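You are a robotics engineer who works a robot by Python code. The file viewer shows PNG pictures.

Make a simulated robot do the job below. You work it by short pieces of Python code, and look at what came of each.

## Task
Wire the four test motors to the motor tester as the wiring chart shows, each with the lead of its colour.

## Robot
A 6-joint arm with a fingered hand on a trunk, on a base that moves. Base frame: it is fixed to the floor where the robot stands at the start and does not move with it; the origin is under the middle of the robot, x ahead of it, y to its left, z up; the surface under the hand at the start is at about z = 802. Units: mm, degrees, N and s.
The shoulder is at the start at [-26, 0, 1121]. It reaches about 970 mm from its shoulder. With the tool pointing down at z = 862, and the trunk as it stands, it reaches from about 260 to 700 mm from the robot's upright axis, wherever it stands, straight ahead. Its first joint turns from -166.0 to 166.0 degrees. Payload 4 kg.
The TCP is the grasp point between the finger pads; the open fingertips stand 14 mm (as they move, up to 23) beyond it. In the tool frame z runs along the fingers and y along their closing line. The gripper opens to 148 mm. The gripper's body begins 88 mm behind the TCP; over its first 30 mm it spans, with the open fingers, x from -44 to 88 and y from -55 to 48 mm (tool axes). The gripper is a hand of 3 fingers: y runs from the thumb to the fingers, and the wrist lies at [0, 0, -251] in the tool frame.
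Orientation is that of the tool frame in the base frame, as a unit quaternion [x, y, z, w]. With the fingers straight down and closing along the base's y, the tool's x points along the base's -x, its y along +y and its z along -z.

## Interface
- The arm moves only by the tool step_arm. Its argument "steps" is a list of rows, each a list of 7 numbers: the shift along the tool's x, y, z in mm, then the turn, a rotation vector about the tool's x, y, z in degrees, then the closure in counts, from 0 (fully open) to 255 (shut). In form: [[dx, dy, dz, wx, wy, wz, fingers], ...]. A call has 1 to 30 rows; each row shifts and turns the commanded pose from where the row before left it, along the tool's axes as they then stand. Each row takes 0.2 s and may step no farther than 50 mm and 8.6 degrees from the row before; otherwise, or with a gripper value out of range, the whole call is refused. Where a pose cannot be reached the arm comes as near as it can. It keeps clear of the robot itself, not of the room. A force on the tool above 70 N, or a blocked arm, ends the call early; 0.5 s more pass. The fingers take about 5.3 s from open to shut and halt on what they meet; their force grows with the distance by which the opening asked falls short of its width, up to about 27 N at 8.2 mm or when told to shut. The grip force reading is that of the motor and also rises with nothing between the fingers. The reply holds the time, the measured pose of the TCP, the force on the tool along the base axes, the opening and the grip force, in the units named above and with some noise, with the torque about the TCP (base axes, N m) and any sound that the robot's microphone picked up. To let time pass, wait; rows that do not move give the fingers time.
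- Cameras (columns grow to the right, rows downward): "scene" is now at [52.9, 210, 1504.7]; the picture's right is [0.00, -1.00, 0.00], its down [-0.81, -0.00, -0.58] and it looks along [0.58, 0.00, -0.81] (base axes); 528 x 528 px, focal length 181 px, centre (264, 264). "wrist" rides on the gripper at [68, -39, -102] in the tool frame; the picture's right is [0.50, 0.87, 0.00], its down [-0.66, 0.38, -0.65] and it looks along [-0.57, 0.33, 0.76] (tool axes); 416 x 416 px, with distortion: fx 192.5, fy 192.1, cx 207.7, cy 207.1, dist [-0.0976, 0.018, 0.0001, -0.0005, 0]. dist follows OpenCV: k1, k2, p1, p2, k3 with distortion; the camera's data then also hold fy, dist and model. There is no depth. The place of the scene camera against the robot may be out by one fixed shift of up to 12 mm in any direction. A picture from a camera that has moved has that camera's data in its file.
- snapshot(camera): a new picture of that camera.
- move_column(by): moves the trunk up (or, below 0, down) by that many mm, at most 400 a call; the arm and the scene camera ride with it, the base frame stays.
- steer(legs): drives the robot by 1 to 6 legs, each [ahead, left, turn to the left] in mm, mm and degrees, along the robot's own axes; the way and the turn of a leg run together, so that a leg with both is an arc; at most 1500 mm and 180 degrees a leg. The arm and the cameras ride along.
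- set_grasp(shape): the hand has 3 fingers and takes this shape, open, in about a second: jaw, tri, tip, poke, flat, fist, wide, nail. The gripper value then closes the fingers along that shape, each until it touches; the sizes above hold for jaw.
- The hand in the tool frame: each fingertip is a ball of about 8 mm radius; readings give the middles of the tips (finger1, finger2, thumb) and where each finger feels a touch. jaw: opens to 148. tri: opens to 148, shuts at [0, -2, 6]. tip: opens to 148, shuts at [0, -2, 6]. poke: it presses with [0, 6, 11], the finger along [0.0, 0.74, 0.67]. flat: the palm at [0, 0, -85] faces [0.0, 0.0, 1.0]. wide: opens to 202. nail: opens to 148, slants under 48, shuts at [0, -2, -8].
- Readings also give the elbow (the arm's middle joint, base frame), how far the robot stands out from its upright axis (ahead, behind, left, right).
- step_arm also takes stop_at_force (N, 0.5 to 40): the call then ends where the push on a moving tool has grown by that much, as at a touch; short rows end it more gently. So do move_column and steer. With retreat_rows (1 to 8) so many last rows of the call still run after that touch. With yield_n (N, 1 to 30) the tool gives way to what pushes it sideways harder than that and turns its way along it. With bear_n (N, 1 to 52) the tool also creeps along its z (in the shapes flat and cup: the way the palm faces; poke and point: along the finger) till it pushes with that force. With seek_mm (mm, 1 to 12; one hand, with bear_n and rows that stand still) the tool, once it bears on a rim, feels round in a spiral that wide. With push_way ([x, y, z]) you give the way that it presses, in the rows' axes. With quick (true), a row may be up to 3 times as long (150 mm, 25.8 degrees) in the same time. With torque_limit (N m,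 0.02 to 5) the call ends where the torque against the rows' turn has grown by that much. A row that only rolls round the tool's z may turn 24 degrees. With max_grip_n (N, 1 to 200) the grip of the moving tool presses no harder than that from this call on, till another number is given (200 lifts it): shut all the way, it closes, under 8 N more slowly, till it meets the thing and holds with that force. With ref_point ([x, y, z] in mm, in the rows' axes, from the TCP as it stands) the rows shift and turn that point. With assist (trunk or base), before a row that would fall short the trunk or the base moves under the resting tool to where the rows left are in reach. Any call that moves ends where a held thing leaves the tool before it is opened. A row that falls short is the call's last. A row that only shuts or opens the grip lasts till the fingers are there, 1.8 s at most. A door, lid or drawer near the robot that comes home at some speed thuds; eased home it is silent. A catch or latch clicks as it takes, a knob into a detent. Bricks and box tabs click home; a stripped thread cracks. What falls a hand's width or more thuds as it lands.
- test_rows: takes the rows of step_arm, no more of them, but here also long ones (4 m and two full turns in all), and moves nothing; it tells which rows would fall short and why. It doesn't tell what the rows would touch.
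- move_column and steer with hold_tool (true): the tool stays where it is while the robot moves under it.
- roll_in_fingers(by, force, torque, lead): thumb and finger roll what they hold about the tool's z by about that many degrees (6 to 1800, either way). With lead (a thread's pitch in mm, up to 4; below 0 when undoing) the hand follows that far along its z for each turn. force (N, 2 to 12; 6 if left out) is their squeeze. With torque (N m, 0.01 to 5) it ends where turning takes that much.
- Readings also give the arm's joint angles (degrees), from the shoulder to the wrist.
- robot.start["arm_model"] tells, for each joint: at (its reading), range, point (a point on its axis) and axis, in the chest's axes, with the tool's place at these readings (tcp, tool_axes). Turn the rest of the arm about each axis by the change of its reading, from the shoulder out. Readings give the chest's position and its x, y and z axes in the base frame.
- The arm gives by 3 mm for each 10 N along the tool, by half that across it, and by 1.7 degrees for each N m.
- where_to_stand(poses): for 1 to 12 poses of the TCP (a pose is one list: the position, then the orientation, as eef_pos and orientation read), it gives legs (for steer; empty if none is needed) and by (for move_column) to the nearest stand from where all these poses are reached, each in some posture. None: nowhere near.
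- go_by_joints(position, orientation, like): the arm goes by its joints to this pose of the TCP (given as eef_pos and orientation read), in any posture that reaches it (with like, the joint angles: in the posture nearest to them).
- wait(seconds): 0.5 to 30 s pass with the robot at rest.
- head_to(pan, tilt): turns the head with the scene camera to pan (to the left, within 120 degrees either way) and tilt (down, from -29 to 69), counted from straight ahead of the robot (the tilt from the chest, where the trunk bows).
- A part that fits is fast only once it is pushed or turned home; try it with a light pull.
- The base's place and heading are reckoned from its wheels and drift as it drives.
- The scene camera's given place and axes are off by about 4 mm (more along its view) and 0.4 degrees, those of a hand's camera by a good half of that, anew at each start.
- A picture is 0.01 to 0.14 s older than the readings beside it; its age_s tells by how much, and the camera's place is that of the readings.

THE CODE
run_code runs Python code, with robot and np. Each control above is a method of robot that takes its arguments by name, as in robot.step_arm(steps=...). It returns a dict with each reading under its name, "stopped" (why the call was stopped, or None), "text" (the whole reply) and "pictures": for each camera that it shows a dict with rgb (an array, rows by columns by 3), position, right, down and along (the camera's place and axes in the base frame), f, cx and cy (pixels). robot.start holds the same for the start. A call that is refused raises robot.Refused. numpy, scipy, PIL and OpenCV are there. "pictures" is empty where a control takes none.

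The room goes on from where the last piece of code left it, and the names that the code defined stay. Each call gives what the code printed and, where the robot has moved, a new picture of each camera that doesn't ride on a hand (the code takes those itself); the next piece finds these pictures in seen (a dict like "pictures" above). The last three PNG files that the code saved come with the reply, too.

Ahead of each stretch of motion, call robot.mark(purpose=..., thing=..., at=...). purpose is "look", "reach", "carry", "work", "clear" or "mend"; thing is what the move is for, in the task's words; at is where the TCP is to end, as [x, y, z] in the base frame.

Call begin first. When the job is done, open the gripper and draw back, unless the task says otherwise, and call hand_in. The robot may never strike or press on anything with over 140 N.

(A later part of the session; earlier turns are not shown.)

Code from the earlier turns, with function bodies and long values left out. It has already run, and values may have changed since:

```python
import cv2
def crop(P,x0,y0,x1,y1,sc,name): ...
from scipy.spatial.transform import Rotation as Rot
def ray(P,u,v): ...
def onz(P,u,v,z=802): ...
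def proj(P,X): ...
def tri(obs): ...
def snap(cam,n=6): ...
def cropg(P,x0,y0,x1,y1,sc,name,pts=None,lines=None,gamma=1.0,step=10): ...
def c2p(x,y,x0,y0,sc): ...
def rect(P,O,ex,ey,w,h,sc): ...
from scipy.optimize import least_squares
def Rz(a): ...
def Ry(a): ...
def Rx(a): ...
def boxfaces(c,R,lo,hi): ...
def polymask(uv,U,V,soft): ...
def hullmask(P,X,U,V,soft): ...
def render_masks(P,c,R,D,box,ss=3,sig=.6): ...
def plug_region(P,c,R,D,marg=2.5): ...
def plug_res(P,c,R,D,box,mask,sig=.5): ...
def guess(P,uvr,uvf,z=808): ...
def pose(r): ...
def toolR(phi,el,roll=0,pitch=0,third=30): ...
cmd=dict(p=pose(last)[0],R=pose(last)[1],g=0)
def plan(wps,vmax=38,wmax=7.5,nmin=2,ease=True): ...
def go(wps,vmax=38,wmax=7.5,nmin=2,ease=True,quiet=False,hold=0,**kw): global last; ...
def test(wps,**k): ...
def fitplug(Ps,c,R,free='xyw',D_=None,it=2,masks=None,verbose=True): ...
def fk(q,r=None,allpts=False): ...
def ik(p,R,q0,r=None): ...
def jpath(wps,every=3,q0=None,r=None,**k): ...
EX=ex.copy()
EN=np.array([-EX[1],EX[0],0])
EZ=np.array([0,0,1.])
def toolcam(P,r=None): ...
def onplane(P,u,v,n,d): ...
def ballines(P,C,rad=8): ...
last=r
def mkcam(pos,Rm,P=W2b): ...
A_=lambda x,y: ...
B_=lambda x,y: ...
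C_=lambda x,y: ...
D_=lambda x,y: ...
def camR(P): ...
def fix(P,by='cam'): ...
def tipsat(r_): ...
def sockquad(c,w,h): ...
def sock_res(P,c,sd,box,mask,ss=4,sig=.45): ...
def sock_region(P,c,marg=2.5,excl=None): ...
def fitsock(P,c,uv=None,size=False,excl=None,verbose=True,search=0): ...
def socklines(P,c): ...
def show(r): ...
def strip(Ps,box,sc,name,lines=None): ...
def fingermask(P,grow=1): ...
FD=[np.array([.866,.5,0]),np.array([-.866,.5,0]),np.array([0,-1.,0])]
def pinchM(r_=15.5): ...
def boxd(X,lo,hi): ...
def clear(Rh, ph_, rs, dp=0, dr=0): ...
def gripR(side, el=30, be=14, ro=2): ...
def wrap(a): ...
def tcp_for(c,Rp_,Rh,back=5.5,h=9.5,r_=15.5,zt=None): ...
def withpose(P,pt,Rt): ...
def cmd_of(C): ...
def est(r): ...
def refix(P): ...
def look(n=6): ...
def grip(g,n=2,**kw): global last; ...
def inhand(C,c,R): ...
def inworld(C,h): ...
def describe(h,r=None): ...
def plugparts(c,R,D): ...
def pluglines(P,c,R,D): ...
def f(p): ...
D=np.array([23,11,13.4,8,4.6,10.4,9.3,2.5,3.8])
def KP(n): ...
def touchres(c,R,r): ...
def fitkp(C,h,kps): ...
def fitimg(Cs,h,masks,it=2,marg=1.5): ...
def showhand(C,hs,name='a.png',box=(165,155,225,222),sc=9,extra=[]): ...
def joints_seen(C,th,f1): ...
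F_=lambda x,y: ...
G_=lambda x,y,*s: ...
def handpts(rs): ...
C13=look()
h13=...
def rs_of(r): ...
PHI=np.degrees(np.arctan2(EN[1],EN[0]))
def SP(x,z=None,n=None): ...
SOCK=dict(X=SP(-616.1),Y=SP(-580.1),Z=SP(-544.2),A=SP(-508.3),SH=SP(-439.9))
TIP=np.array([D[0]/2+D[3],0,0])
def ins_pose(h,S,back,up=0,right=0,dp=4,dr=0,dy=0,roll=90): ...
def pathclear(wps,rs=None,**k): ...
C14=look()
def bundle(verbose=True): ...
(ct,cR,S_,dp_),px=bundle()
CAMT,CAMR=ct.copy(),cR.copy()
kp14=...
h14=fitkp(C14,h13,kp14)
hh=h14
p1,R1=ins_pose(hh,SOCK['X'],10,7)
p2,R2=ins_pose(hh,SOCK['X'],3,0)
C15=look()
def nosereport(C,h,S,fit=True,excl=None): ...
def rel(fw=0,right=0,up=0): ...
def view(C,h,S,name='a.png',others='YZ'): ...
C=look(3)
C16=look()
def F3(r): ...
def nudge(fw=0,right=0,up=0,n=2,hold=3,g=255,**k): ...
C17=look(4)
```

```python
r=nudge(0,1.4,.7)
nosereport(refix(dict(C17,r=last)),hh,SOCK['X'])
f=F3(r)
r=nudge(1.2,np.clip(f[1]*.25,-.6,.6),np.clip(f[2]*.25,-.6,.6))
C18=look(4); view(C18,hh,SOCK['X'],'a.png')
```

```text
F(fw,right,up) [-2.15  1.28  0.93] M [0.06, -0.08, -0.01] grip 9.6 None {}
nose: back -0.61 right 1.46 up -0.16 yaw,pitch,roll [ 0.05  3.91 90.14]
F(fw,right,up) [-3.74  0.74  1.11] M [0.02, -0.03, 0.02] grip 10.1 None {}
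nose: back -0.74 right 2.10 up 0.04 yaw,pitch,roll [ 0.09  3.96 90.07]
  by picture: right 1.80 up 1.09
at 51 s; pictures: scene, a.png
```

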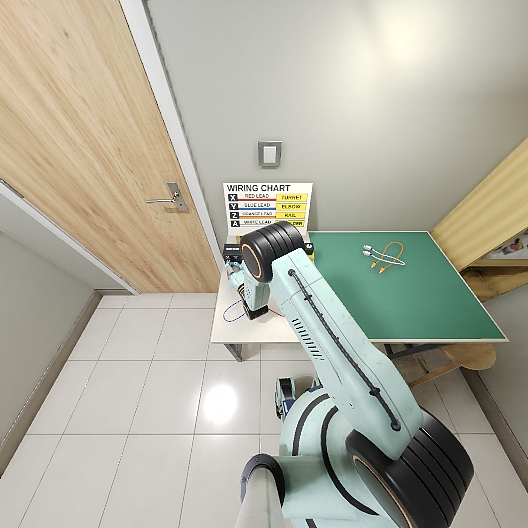

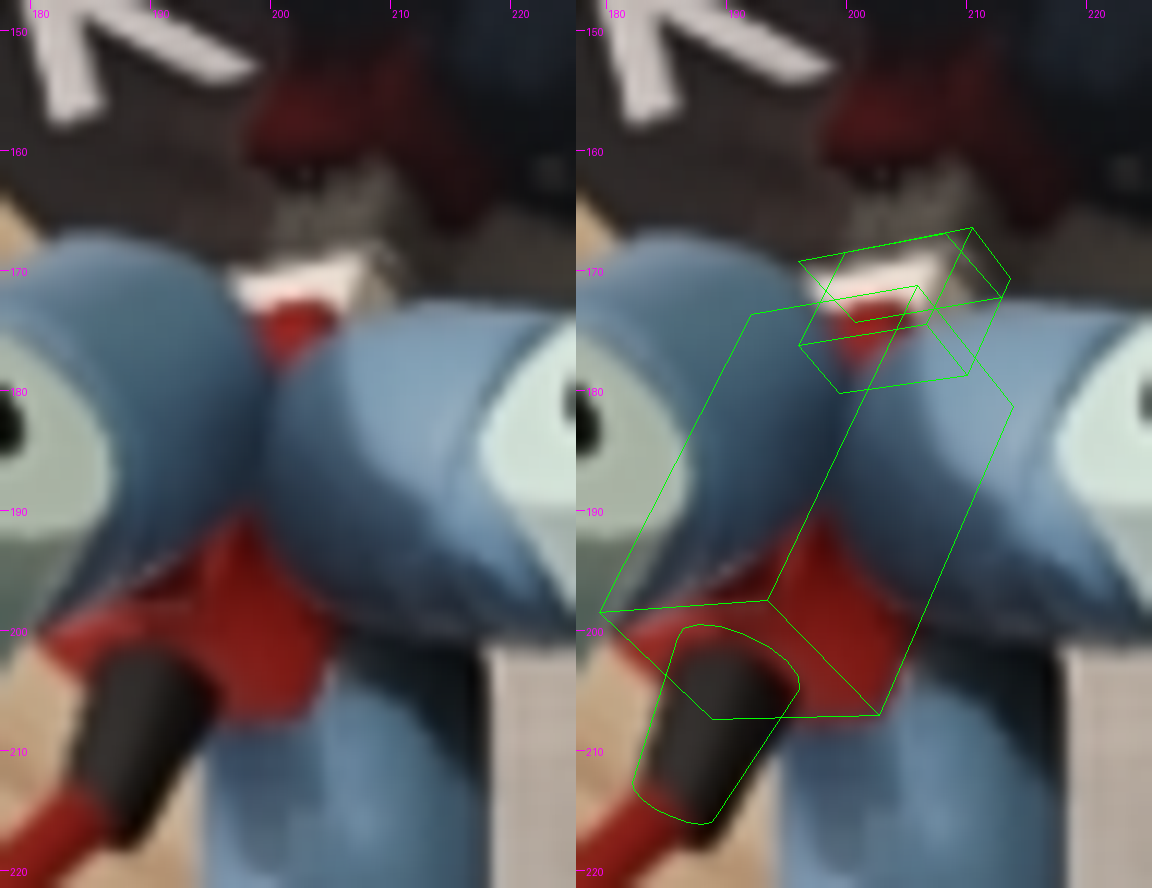

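```python
from scipy.ndimage import map_coordinates
_sp=np.array([[np.cos(a)*np.cos(b_),np.sin(a)*np.cos(b_),np.sin(b_)] for a in np.linspace(0,np.pi/2,5) for b_ in np.linspace(0,np.pi/2,5)])
def model_pts(rb=1.0):
    body=np.vstack([(D[:3]/2-rb+rb*_sp)*[sx,sy,sz] for sx in(1,-1) for sy in(1,-1) for sz in(1,-1)])
    ang=np.linspace(0,2*np.pi,32,endpoint=False)
    boot=np.array([[x,b_*np.cos(a),b_*np.sin(a)] for x,b_ in((-D[0]/2,D[8]),(-D[0]/2-D[6],D[7])) for a in ang])
    nose=np.array([[x,sy*D[4]/2,sz*D[5]/2] for x in(D[0]/2,D[0]/2+D[3]) for sy in(1,-1) for sz in(1,-1)])
    return body,boot,nose
def finger_hulls(Qn,r,which=(0,2)):
    Hs=[]
    for i in which:
        t=np.array(r['fingertips'][i]); r_=np.hypot(*t[:2]); dr=r_-24.6
        ch=[(r_+1.2,t[2]+.8),(34.8+.87*dr,-15.6),(53+.65*dr,-42)] if i==2 else [(r_+1.2,t[2]+.3),(40.1+.93*dr,-11.3),(51.6+.71*dr,-41.5)]
        B=ballines(Qn,np.array([FD[i]*a+[0,0,b_] for a,b_ in ch]),8.4)
        for k in range(2): Hs.append(cv2.convexHull(np.vstack(B[k:k+2]).astype(np.float32)))
    return Hs
def contour(Qn,c,R,r,step=.7,plane=None,fm=1.2):
    parts=model_pts(); uvs=[proj(Qn,X@R.T+c) for X in parts]
    hi=[cv2.convexHull(u.astype(np.float32),returnPoints=False)[:,0] for u in uvs]; hl=[u[i].astype(np.float32) for u,i in zip(uvs,hi)]
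    FH=finger_hulls(Qn,r); ins=lambda H,p:cv2.pointPolygonTest(H,(float(p[0]),float(p[1])),True)
    segs=[(k,parts[k][hi[k][j]],parts[k][hi[k][(j+1)%len(hi[k])]]) for k in range(3) for j in range(len(hi[k]))]
    v=R.T@(Qn['position']-c); segs.append((2,np.array([D[0]/2,np.sign(v[1])*D[4]/2,np.sign(v[2])*D[5]/2]),np.array([D[0]/2+D[3]-1.2,np.sign(v[1])*D[4]/2,np.sign(v[2])*D[5]/2])))
    out=[];acc=0
    for k,A,B in segs:
        a,b_=proj(Qn,np.array([A,B])@R.T+c); L=np.linalg.norm(b_-a)
        if L<1e-6: continue
        n=np.array([b_[1]-a[1],a[0]-b_[0]])/L
        while acc<L:
            t=acc/L; acc+=step; X=A+(B-A)*t; p=a+(b_-a)*t
            if any(ins(H,p)>-fm for H in FH): continue
            if k==0 and ins(hl[1],p)>-1.2: continue
            if k==2 and ins(hl[0],p)>-1.2: continue
            if k==1 and X[0]<-D[0]/2-D[6]+1.2: continue
            if k==2 and plane is not None and (c+R@X)@plane[0]>plane[1]-1: continue
            out.append((X,n,k))
        acc-=L
    return np.array([o[0] for o in out]),np.array([o[1] for o in out]),np.array([o[2] for o in out])
def find_edges(C,uv,N,rng):
    s=np.arange(-rng-.5,rng+.51,.1); pts=uv[:,None,:]+s[None,:,None]*N[:,None,:]; I=C['rgbf']
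    Y=I@np.array([.3,.59,.11]); ch=[Y,.45*(I[...,0]-Y),.35*(I[...,2]-Y)]
    pr=np.array([map_coordinates(a,[pts[...,1],pts[...,0]],order=3) for a in ch]); g=np.sqrt(((pr[...,10:]-pr[...,:-10])**2).sum(0)); sc=s[5:-5]
    j=(g*np.exp(-.5*(sc/(1.3*rng))**2)).argmax(1)
    for it in range(6):
        i=np.arange(len(j)); jl=np.maximum(j-1,0); jr=np.minimum(j+1,len(sc)-1); j=np.where(g[i,jl]>g[i,j],jl,np.where(g[i,jr]>g[i,j],jr,j))
    gm=g[np.arange(len(j)),j]; ok=(j>0)&(j<len(sc)-1)&(gm>6)
    return uv+sc[j][:,None]*N,np.where(ok,np.clip(gm/25,.3,1),0)
def track(C,h,S=None,extra=None,rngs=(2,1.5,1.2,1),name=None,verbose=True,touch=True,nose_in=False):
    Qn=mkcam(CAMT,CAMR,C); h0=h
    plane=None if S is None else (C['Rt'].T@EN,(S-C['pt'])@EN)
    for rng in rngs:
        X,N,K=contour(Qn,*h,C['r'],plane=plane); E,W=find_edges(C,proj(Qn,X@h[1].T+h[0]),N,rng)
        ap=lambda q:(h[0]+q[:3],h[1]@Rot.from_rotvec(q[3:],degrees=True).as_matrix())
        def f(q):
            c,R=ap(q); e=((proj(Qn,X@R.T+c)-E)*N).sum(1); e=np.sign(e)*.35*np.sqrt(np.log1p((e/.35)**2))
            o=[e*W/.5,Rot.from_matrix(h0[1].T@R).as_rotvec(degrees=True)/10,(c-h0[0])/4]
            if touch: o.append(touchres(c,R,C['r'])*1.5)
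            if nose_in:
                cw,Rw=inworld(C,(c,R)); x=cw+Rw[:,0]*((S-cw)@EN)/(Rw[:,0]@EN)-S; o.append(np.array([x@EX,x[2]])/.3)
            if extra is not None: o.append(extra(c,R))
            return np.concatenate(o)
        s=least_squares(f,np.zeros(6),diff_step=None,x_scale=[1,1,1,3,3,3]); h=ap(s.x)
    e=((proj(Qn,X@h[1].T+h[0])-E)*N).sum(1)
    if verbose: print('edges',int((W>0).sum()),'med %.2f'%np.median(np.abs(e[W>0])),'sd',np.sqrt(np.diag(np.linalg.inv(s.jac.T@s.jac))))
    if name:
        u=proj(Qn,h[0])[0]; cropg(Qn,int(u[0]-28),int(u[1]-30),int(u[0]+28),int(u[1]+34),14,name,pts=E[W>0],lines=pluglines(Qn,*h,D),step=5,gamma=.8)
    return h
def localize(C,names,excl=None):
    # shift the pose within the panel's plane so that the seen sockets fall on their places
    e=np.mean([(fitsock(C,SOCK[n],search=1.6,verbose=False,excl=excl)-SOCK[n]) for n in names],0)
    v=np.mean([SOCK[n] for n in names],0)-C['position']; v/=np.linalg.norm(v); e=e-v*(e@v)
    return withpose(C,C['pt']-e,C['Rt'])
h=hh
for C in (C13,C14):
    h=track(C,h); describe(h,C['r'])
for C,ni in ((C15,0),(C16,1),(C17,0),(C18,0),(C18,1)):
    C=localize(C,'Y'); h=track(C,h,SOCK['X'],nose_in=ni,name='a.png' if ni else 'b.png'); nosereport(C,h,SOCK['X'])
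h18=h; describe(h)
```

```text
edges 87 med 0.20 sd [0.34 0.25 0.58 2.7  0.94 0.55]
tips in plug frame [array([-1.02,  0.83, 13.33]), array([ -5.8 , -11.99,   1.94]), array([-3.29, 11.42,  0.85])]
touch in plug frame [array([-0.12,  0.06,  6.67]), array([-6.95, -5.46,  2.79]), array([-4.27,  5.86,  1.2 ])]
el 24.2 beta 3.8 pinch line [ 0.05  1.   -0.03]
edges 117 med 0.21 sd [0.34 0.17 0.52 1.28 0.65 0.47]
tips in plug frame [array([ 1.84, -0.24, 13.46]), array([ -5.2 , -11.92,   1.7 ]), array([-1.58, 11.37,  1.34])]
touch in plug frame [array([ 0.39, -0.01,  7.54]), array([-5.5 , -5.91,  2.78]), array([-2.19,  4.45,  2.13])]
el 28.1 beta 5.7 pinch line [0.1  0.99 0.  ]
edges 122 med 0.21 sd [0.34 0.17 0.52 1.27 0.59 0.44]
nose: back 2.05 right 1.83 up 0.91 yaw,pitch,roll [-0.15  4.46 89.91]
edges 89 med 0.20 sd [0.24 0.17 0.48 2.16 1.01 0.84]
nose: back -0.46 right 0.03 up 0.13 yaw,pitch,roll [ 2.54  5.71 90.04]
edges 105 med 0.20 sd [0.3  0.16 0.5  1.62 1.12 0.9 ]
nose: back 0.39 right 2.45 up 2.19 yaw,pitch,roll [-2.27  0.79 89.4 ]
edges 99 med 0.19 sd [0.32 0.17 0.52 1.94 1.04 0.85]
nose: back 0.27 right 1.96 up 1.94 yaw,pitch,roll [ 1.46  2.65 89.4 ]
edges 86 med 0.18 sd [0.25 0.18 0.52 2.48 1.02 0.85]
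nose: back 0.62 right 0.08 up 0.22 yaw,pitch,roll [ 4.92  5.79 89.57]
tips in plug frame [array([-0.44,  0.96, 12.97]), array([ -3.01, -11.6 ,   2.68]), array([-1.55, 11.45,  2.51])]
touch in plug frame [array([ 1.18, -0.42,  6.87]), array([-4.88, -6.2 ,  2.48]), array([-0.89,  6.22,  2.7 ])]
el 23.4 beta 4.4 pinch line [0.08 1.   0.01]
at 51 s; pictures: b.png, a.png
```

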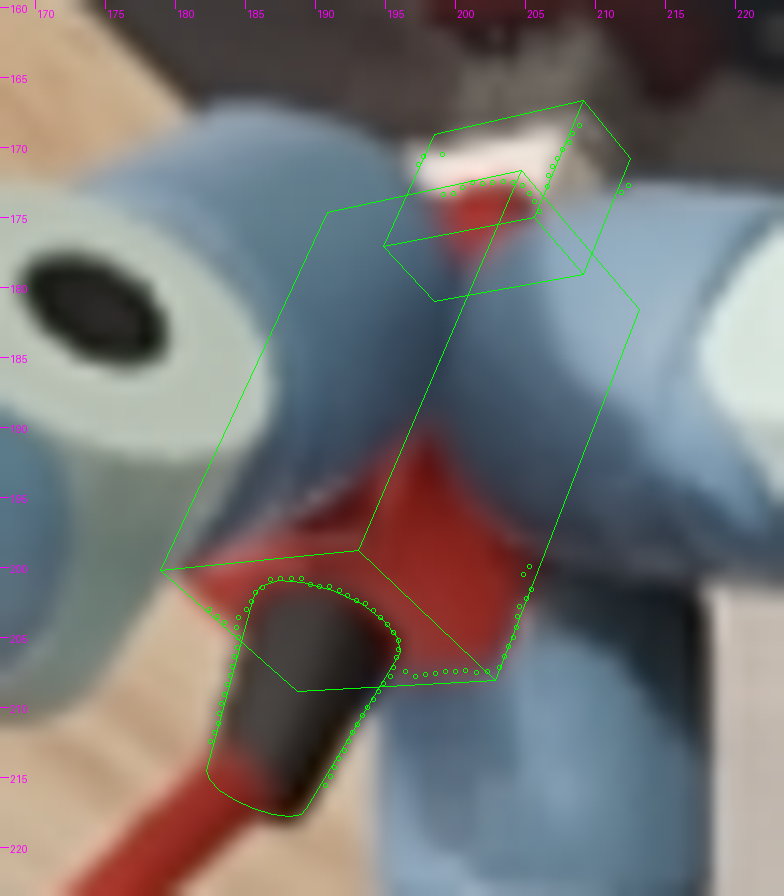

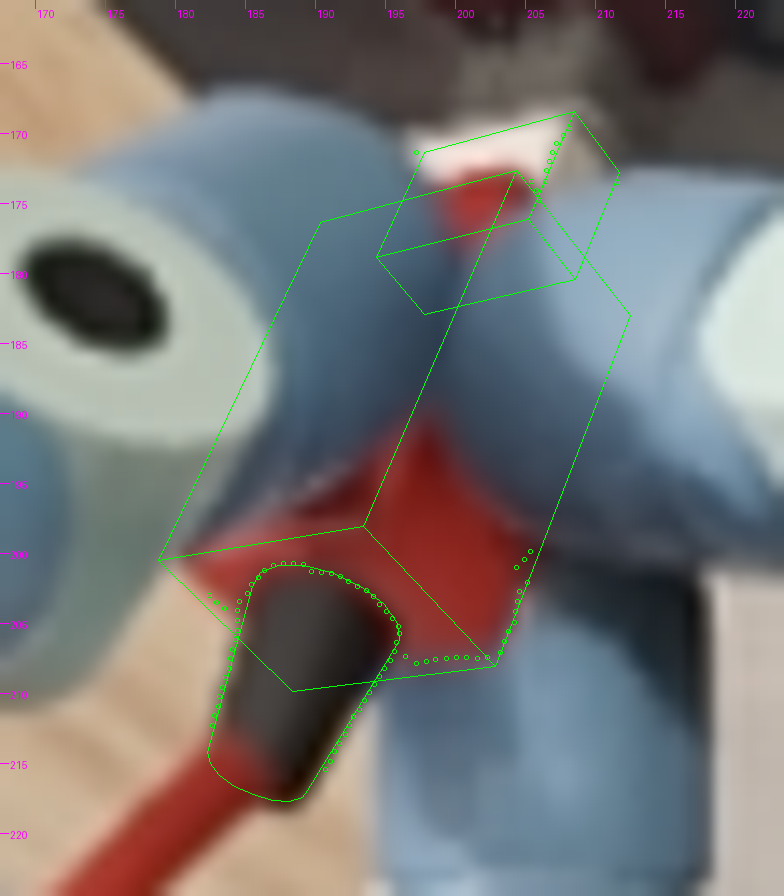

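```python
r=nudge(1.5,-.2,0,max_grip_n=16)
C19=look(4); view(C19,hh,SOCK['X'],'a.png')
r=nudge(1.5,0,0)
C20=look(4); view(C20,hh,SOCK['X'],'b.png')
h=hh
for C in (C18,C19,C20):
    C=localize(C,'Y'); h=track(C,h,SOCK['X']-EN*1.7); nosereport(C,h,SOCK['X'])
```

```text
F(fw,right,up) [-5.49  2.91  1.15] M [0.01, 0.0, 0.01] grip 15.8 None {}
nose: back -1.63 right 1.97 up 0.82 yaw,pitch,roll [ 0.09  3.96 90.08]
  by picture: right 2.18 up 1.52
F(fw,right,up) [-7.34  3.76  1.32] M [0.0, 0.01, 0.02] grip 16.1 None {}
nose: back -2.14 right 2.61 up 0.75 yaw,pitch,roll [ 0.08  4.   90.12]
  by picture: right 2.54 up 1.43
edges 93 med 0.19 sd [0.32 0.26 0.52 4.38 1.19 0.98]
nose: back 0.24 right 1.80 up 1.96 yaw,pitch,roll [ 1.6   2.51 89.63]
edges 85 med 0.19 sd [0.32 0.29 0.51 4.57 1.23 1.18]
nose: back -0.16 right 1.97 up 2.17 yaw,pitch,roll [ 2.27  2.15 90.26]
edges 83 med 0.20 sd [0.33 0.33 0.53 4.8  1.4  1.23]
nose: back -0.68 right 1.91 up 1.98 yaw,pitch,roll [ 2.5   1.42 89.52]
at 53 s; pictures: scene, a.png, b.png
```

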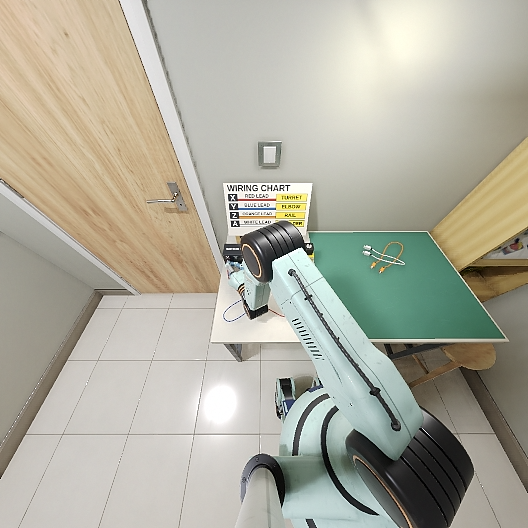

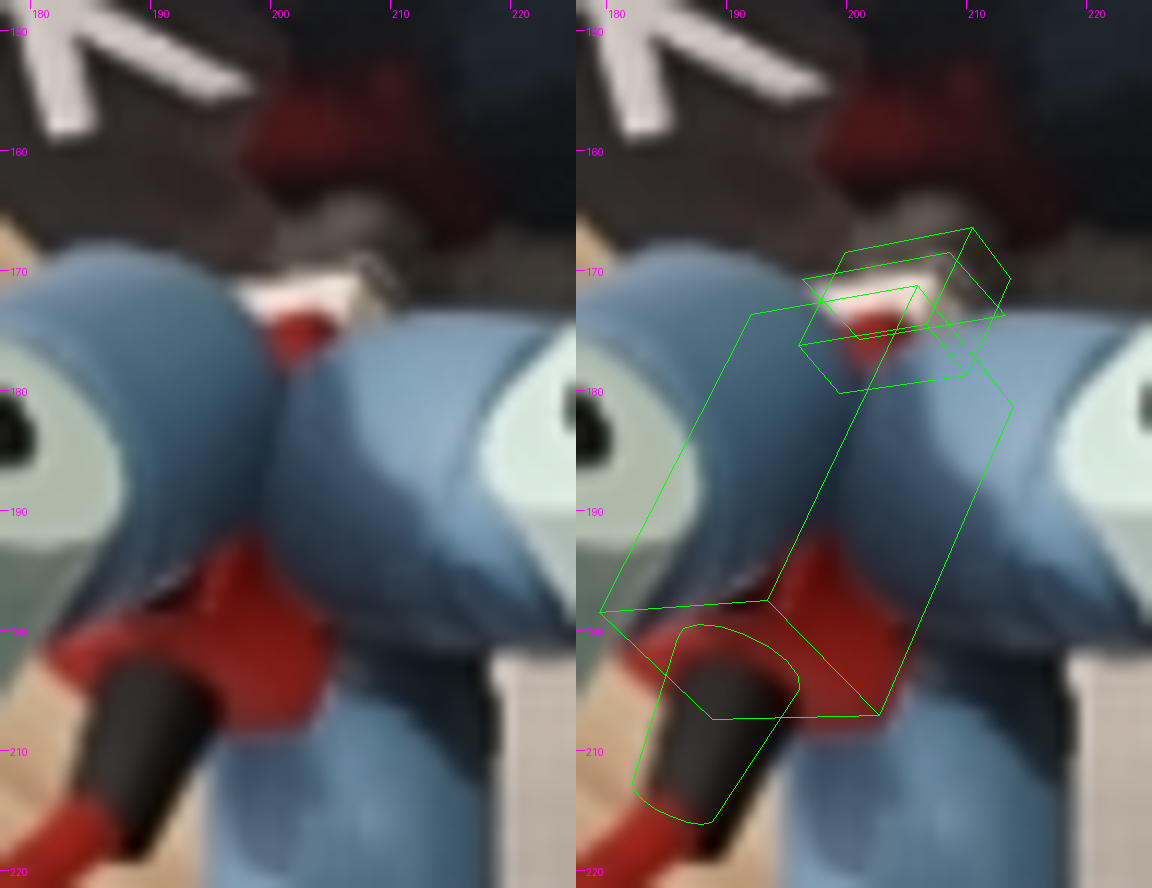

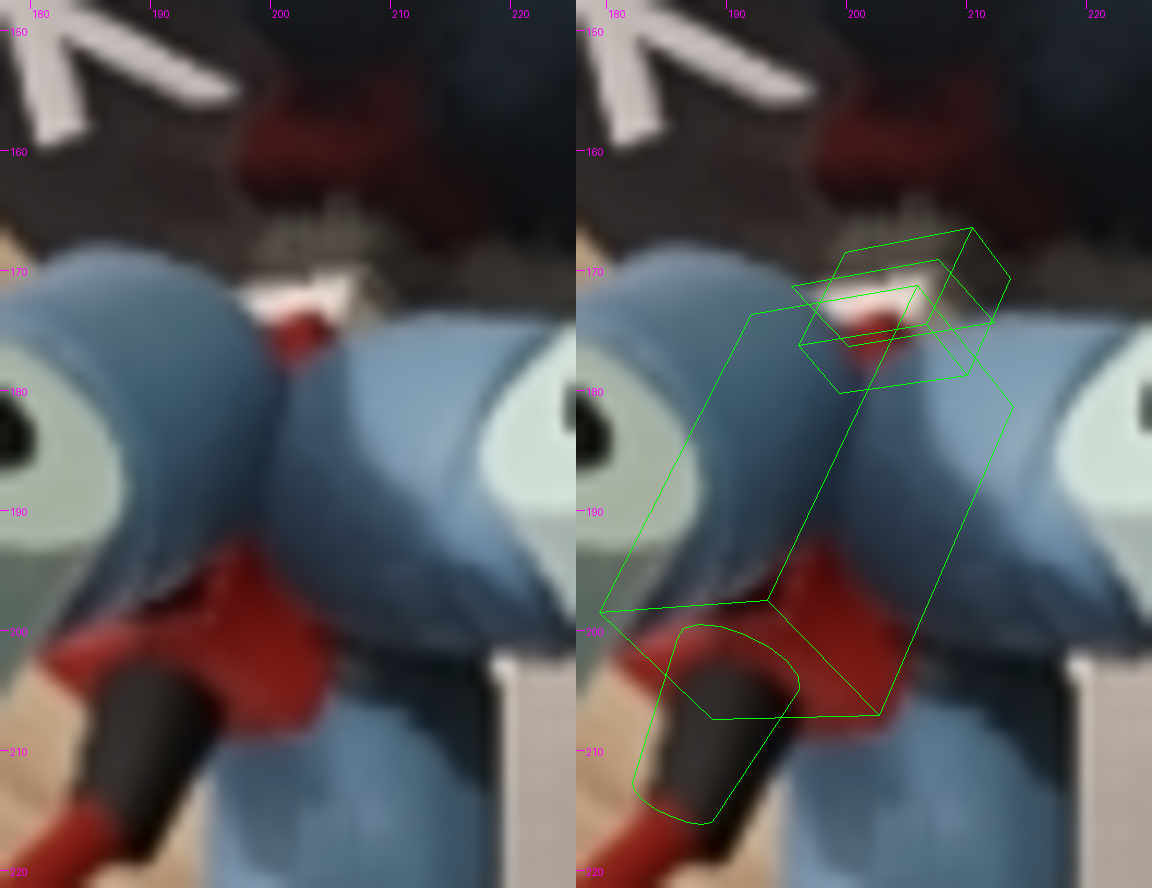

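```python
r=nudge(1.2,.8,.2)
C21=look(4); view(C21,hh,SOCK['X'],'a.png')
f=F3(r)
r=nudge(1.5,np.clip((f[1]+.12*f[0])*.25,-.6,.6),np.clip(f[2]*.2,-.6,.6))
C22=look(4); view(C22,hh,SOCK['X'],'b.png')
for C in (C21,C22):
    C=localize(C,'Y'); h=track(C,h,SOCK['X']-EN*1.7); nosereport(C,h,SOCK['X'])
print(r['text'])
```

```text
F(fw,right,up) [-8.79  3.51  1.56] M [0.01, 0.0, 0.06] grip 16.0 None {}
nose: back -3.10 right 2.50 up -0.40 yaw,pitch,roll [ 0.18  4.02 90.06]
  by picture: right 3.30 up 1.67
F(fw,right,up) [-9.32  3.62  0.78] M [0.0, -0.01, 0.1] grip 16.2 None {}
nose: back -4.29 right 3.69 up 0.20 yaw,pitch,roll [ 0.16  4.15 90.  ]
  by picture: right 4.08 up 2.26
edges 79 med 0.18 sd [0.35 0.32 0.53 4.61 1.28 1.26]
nose: back -1.32 right 1.47 up 1.32 yaw,pitch,roll [ 4.92  2.61 89.03]
edges 75 med 0.19 sd [0.48 0.36 0.55 4.71 1.56 1.58]
nose: back -1.31 right 1.01 up 0.78 yaw,pitch,roll [ 7.73  5.34 88.94]
time_s: 55.4
eef_pos: [610.9, 681.2, 846.0]
orientation: [0.74, -0.191, 0.413, -0.495]
force: [-7.7, -5.0, 0.8]
mean force: [-8.81, -4.73, 0.78]
moment: [0.0, -0.01, 0.1]
finger_gap: 8.6
finger_force: 16.2
shape: jaw
fingertips: [[2.4, 1.7, 4.2], [-11.0, 8.8, 5.3], [0.1, -10.4, 4.8]]
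touch: [[-1.9, 0.1, 5.4], [-8.3, 3.6, 4.2], [-2.6, -6.1, 4.4]]
joint angles: [-33.0, 60.5, 0.0, 111.2, 4.6, -78.9, 150.1]
elbow: [389.2, 486.7, 1229.9]
joints allow a turn about the tool's z of: [20.0, -320.0]
trunk travel left (down, up): [-271.0, 46.0]
robot x, y, heading: [130.7, 267.2, 7.0]
stands out: [541.0, 282.0, 377.0, 260.0]
chest position: [76.0, 260.6, 1123.6]
chest axes: [[0.9837, 0.1174, -0.1359], [-0.1184, 0.993, 0.0003], [0.135, 0.0158, 0.9907]]
head pan, tilt: [0.0, 54.5]
at 55 s; pictures: scene, a.png, b.png
```

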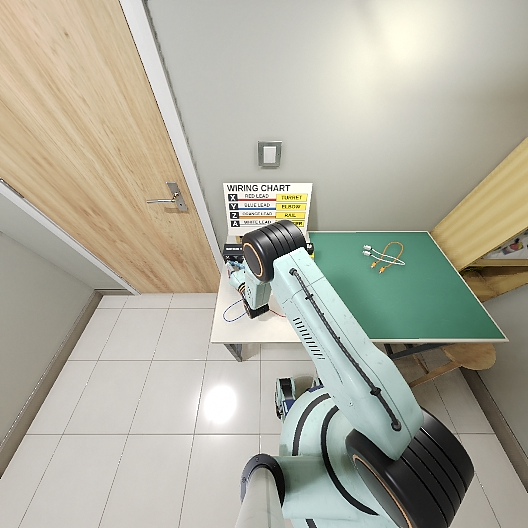

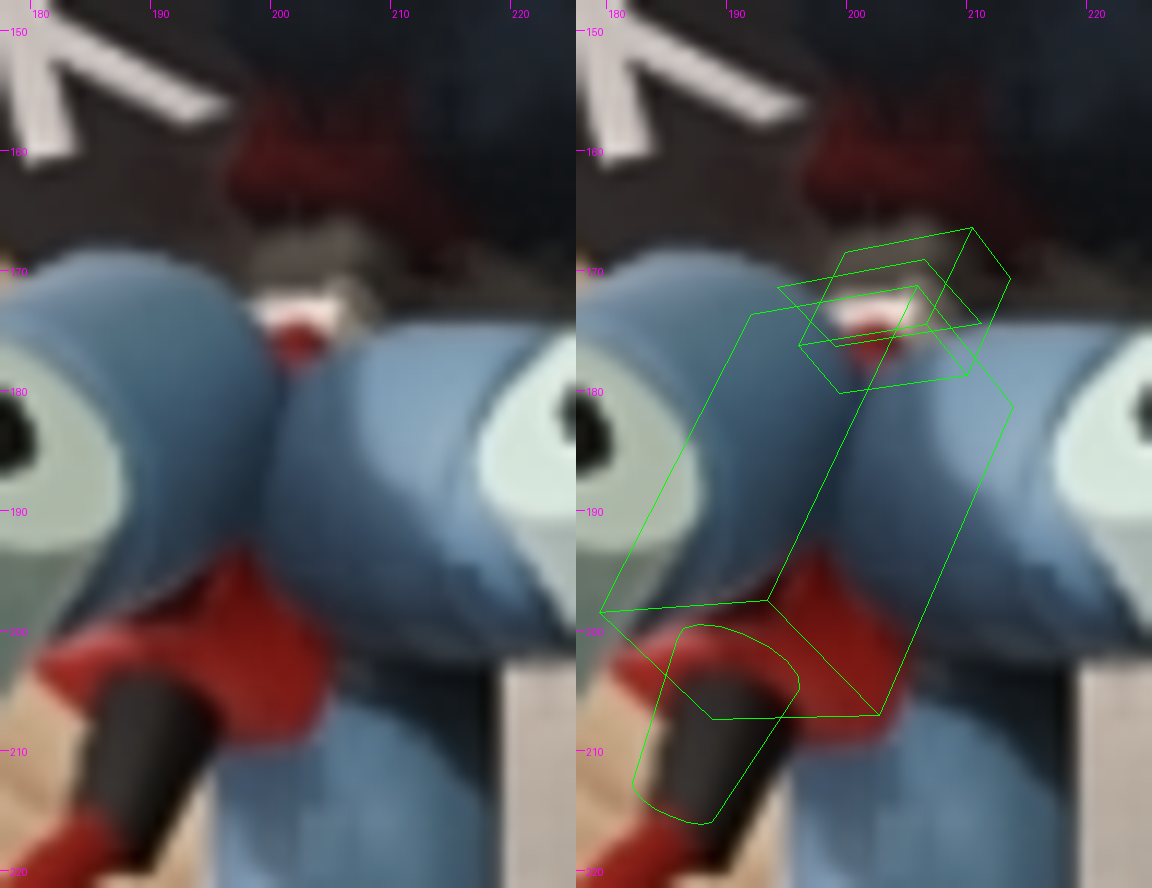

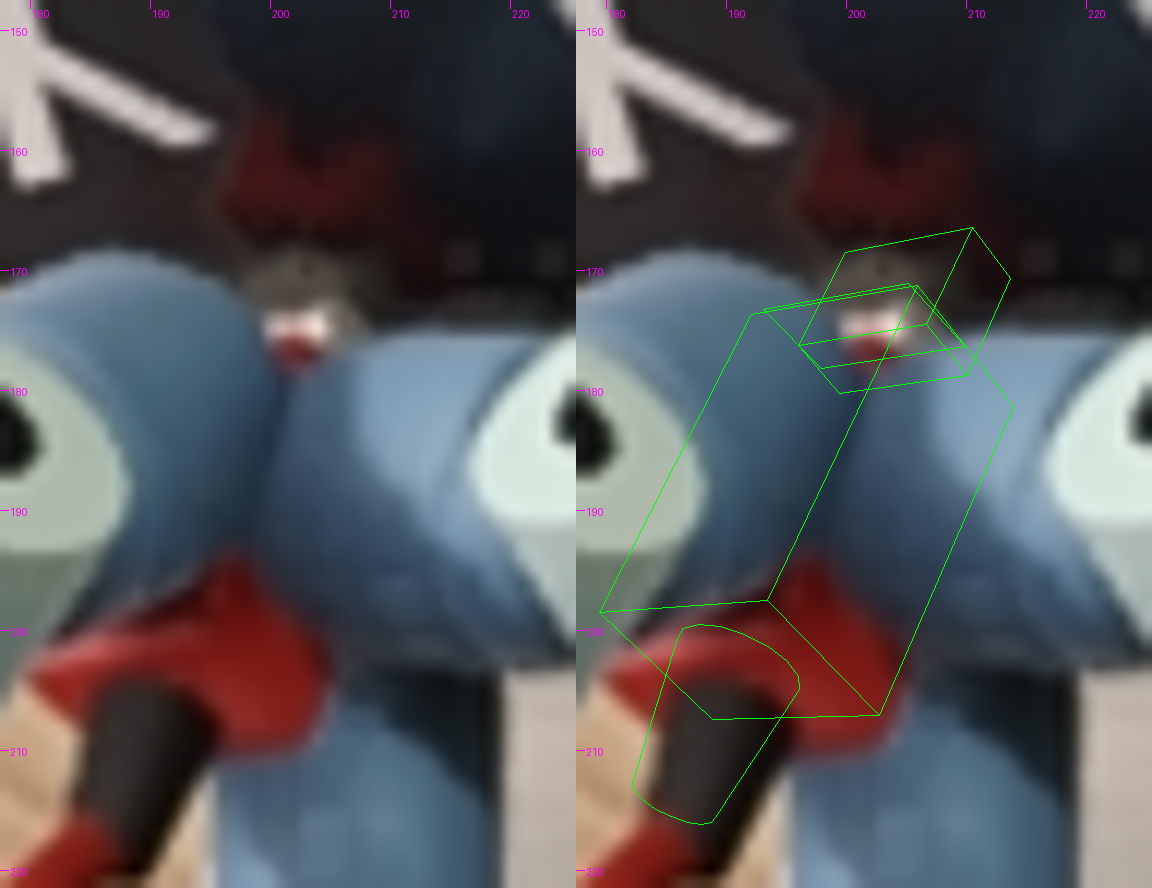

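```python
def turn_about(pt,dyaw=0,dpitch=0,droll=0,fw=0,right=0,up=0,n=3,hold=3,g=255,**k):
    B=Rz(PHI); dR=B@Rz(dyaw)@Ry(dpitch)@Rx(droll)@B.T
    r=go([(pt+dR@(rel(fw,right,up)-pt),dR@cmd['R'],g)],nmin=n,ease=False,quiet=True,hold=hold,**k)
    print('F(fw,right,up)',F3(r),'M',r['moment'],'grip',r['finger_force'],r['stopped'],r.get('touch'),{k_:r[k_] for k_ in r if 'sound' in k_ or 'heard' in k_}); return r
r=turn_about(SOCK['X'],dyaw=-6,up=-.6)
C23=look(4); view(C23,hh,SOCK['X'],'a.png')
C=localize(C23,'Y'); h=track(C,h,SOCK['X']-EN*1.7,name='b.png'); nosereport(C,h,SOCK['X'])
```

```text
F(fw,right,up) [-8.77  2.85  1.43] M [0.04, -0.01, 0.07] grip 15.4 None [[-1.7, 0.1, 5.1], [-8.1, 4.5, 3.9], [-2.1, -6.0, 5.5]] {}
nose: back -5.28 right 4.34 up 0.66 yaw,pitch,roll [-5.9   4.32 90.03]
  by picture: right 4.90 up 1.57
edges 77 med 0.20 sd [0.52 0.4  0.64 5.4  1.4  1.75]
nose: back -1.52 right 0.83 up -0.14 yaw,pitch,roll [ 3.65  6.76 89.37]
at 57 s; pictures: scene, a.png, b.png
```

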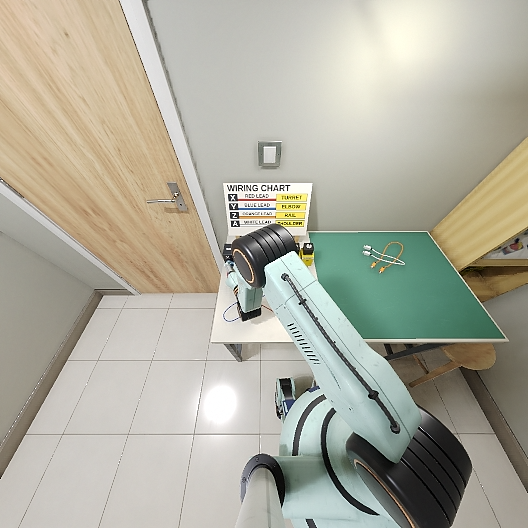

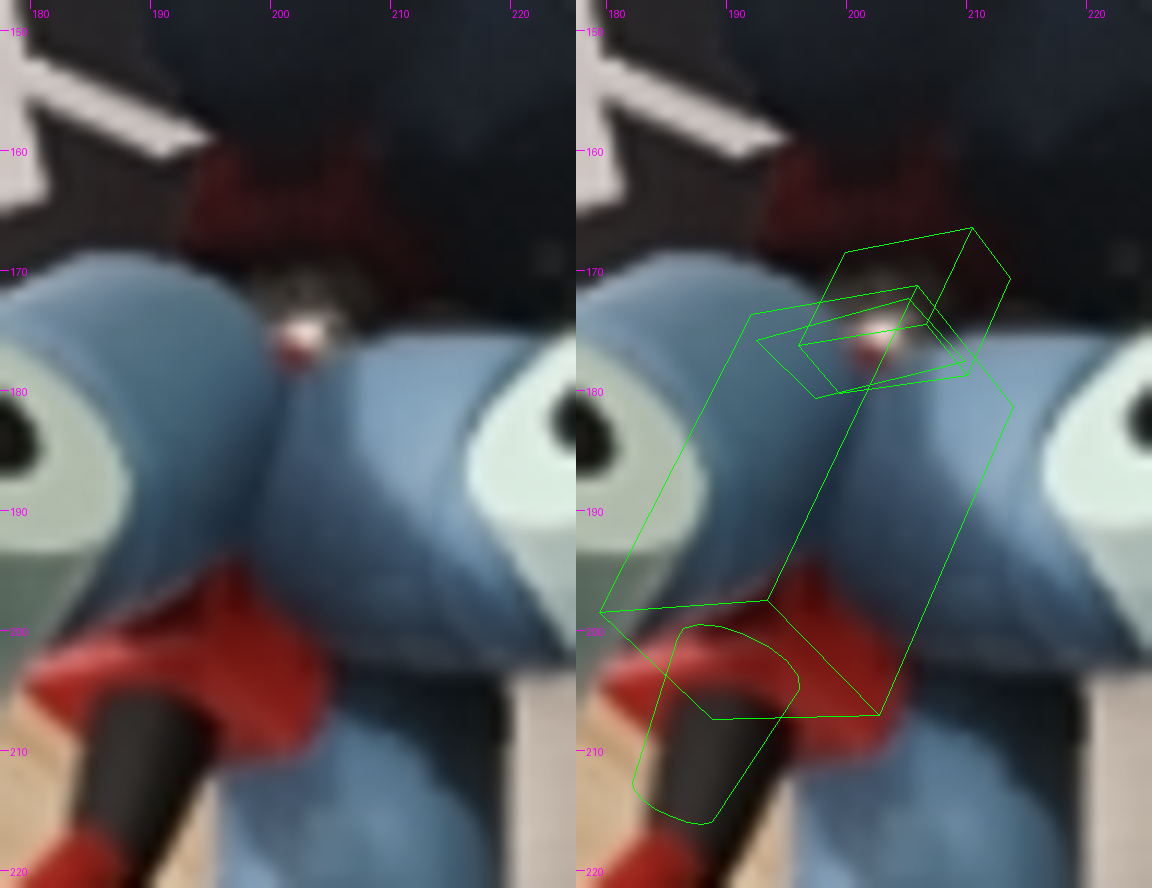

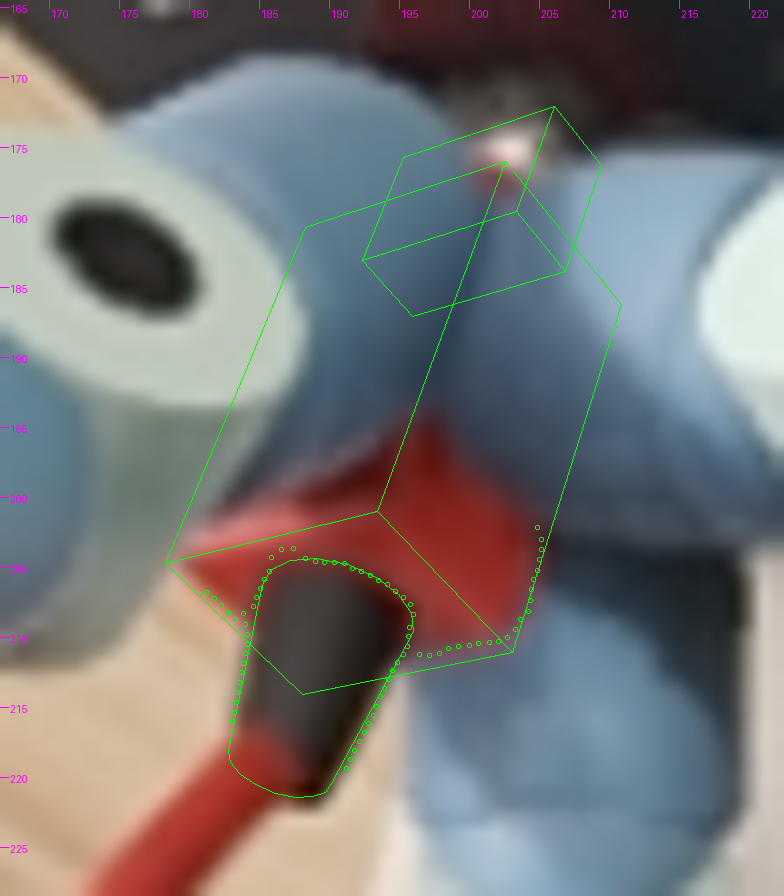

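```python
for i in range(4):
    f=F3(last)
    r=nudge(-2 if f[0]<-5 else -1.2,0,0,hold=3)
    C=look(3); Cl=localize(C,'Y'); h=track(Cl,h,SOCK['X']-EN*1.7,verbose=False); nosereport(Cl,h,SOCK['X']); nosereport(Cl,hh,SOCK['X'])
    if F3(r)[0]>-.3: break
C24=C; view(C24,h,SOCK['X'],'a.png')
```

```text
F(fw,right,up) [-5.08  3.71  0.78] M [0.0, -0.02, -0.01] grip 16.4 None {}
nose: back -1.56 right 0.56 up 0.20 yaw,pitch,roll [ 2.01  6.45 89.49]
nose: back -5.31 right 4.12 up 1.17 yaw,pitch,roll [-6.15  4.35 89.94]
F(fw,right,up) [-1.31  2.19  2.31] M [0.04, -0.03, -0.01] grip 15.8 None {}
nose: back -1.58 right 1.73 up 1.41 yaw,pitch,roll [-0.74  2.88 89.76]
nose: back -4.84 right 3.88 up 0.45 yaw,pitch,roll [-6.19  4.2  90.08]
F(fw,right,up) [0.09 0.97 1.29] M [0.02, -0.01, -0.02] grip 11.0 None {}
nose: back -1.70 right 1.51 up 1.60 yaw,pitch,roll [-0.9   2.76 92.32]
nose: back -4.55 right 3.94 up 0.56 yaw,pitch,roll [-6.16  4.27 90.03]
nose: back -1.13 right 1.57 up 0.95 yaw,pitch,roll [-0.9   2.76 92.32]
  by picture: right 1.70 up 2.15
at 60 s; pictures: scene, a.png
```

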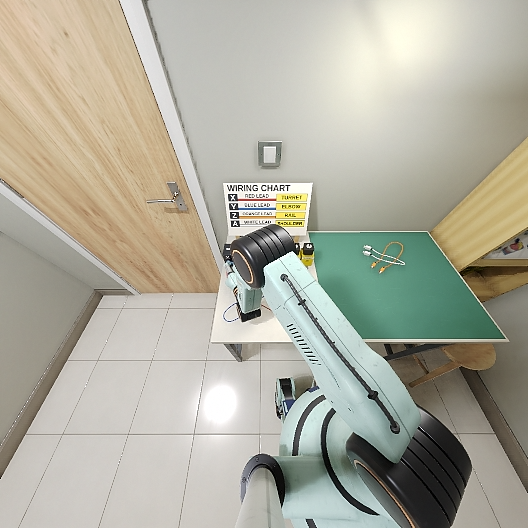

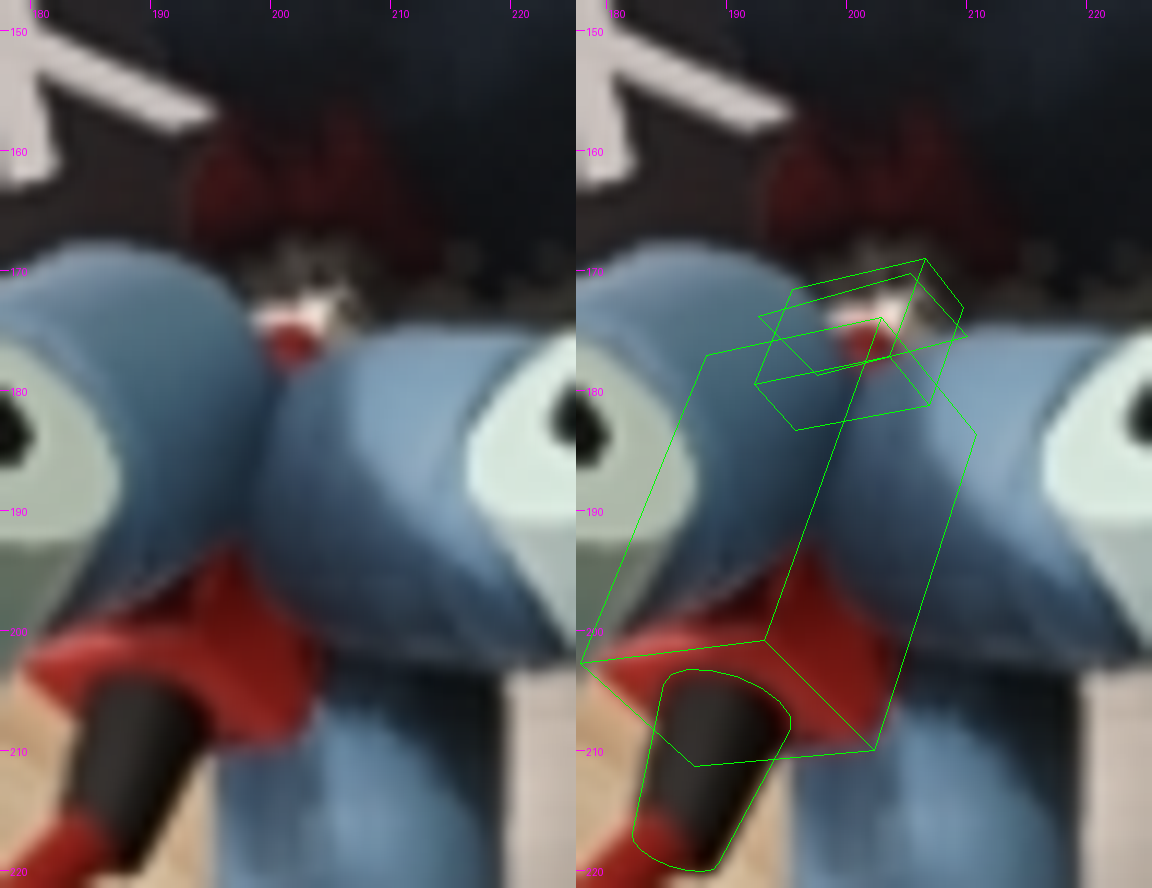

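```python
for i in range(3):
    r=nudge(-1,0,0,hold=3)
    C=look(3); Cl=localize(C,'Y'); h=track(Cl,h,SOCK['X']-EN*1.7,verbose=False); d=nosereport(Cl,h,SOCK['X']); nosereport(Cl,hh,SOCK['X'])
    if F3(r)[0]>2 or d@EN<.8: break
C25=C; view(C25,h,SOCK['X'],'a.png'); print(r['touch'])
cropg(C25,0,0,416,416,2.5,'b.png',step=20)
```

```text
F(fw,right,up) [3.76 0.21 0.51] M [0.03, -0.07, -0.07] grip 16.0 None {}
nose: back -1.49 right 1.31 up 1.65 yaw,pitch,roll [-0.56  3.13 92.9 ]
nose: back -3.86 right 4.07 up 0.92 yaw,pitch,roll [-6.25  4.26 90.01]
nose: back -0.84 right 1.76 up 0.65 yaw,pitch,roll [-0.56  3.13 92.9 ]
  by picture: right 1.52 up 2.26
[[-2.4, 0.5, 5.6], [-8.1, 3.7, 4.3], [-2.1, -6.8, 7.0]]
at 61 s; pictures: scene, a.png, b.png
```

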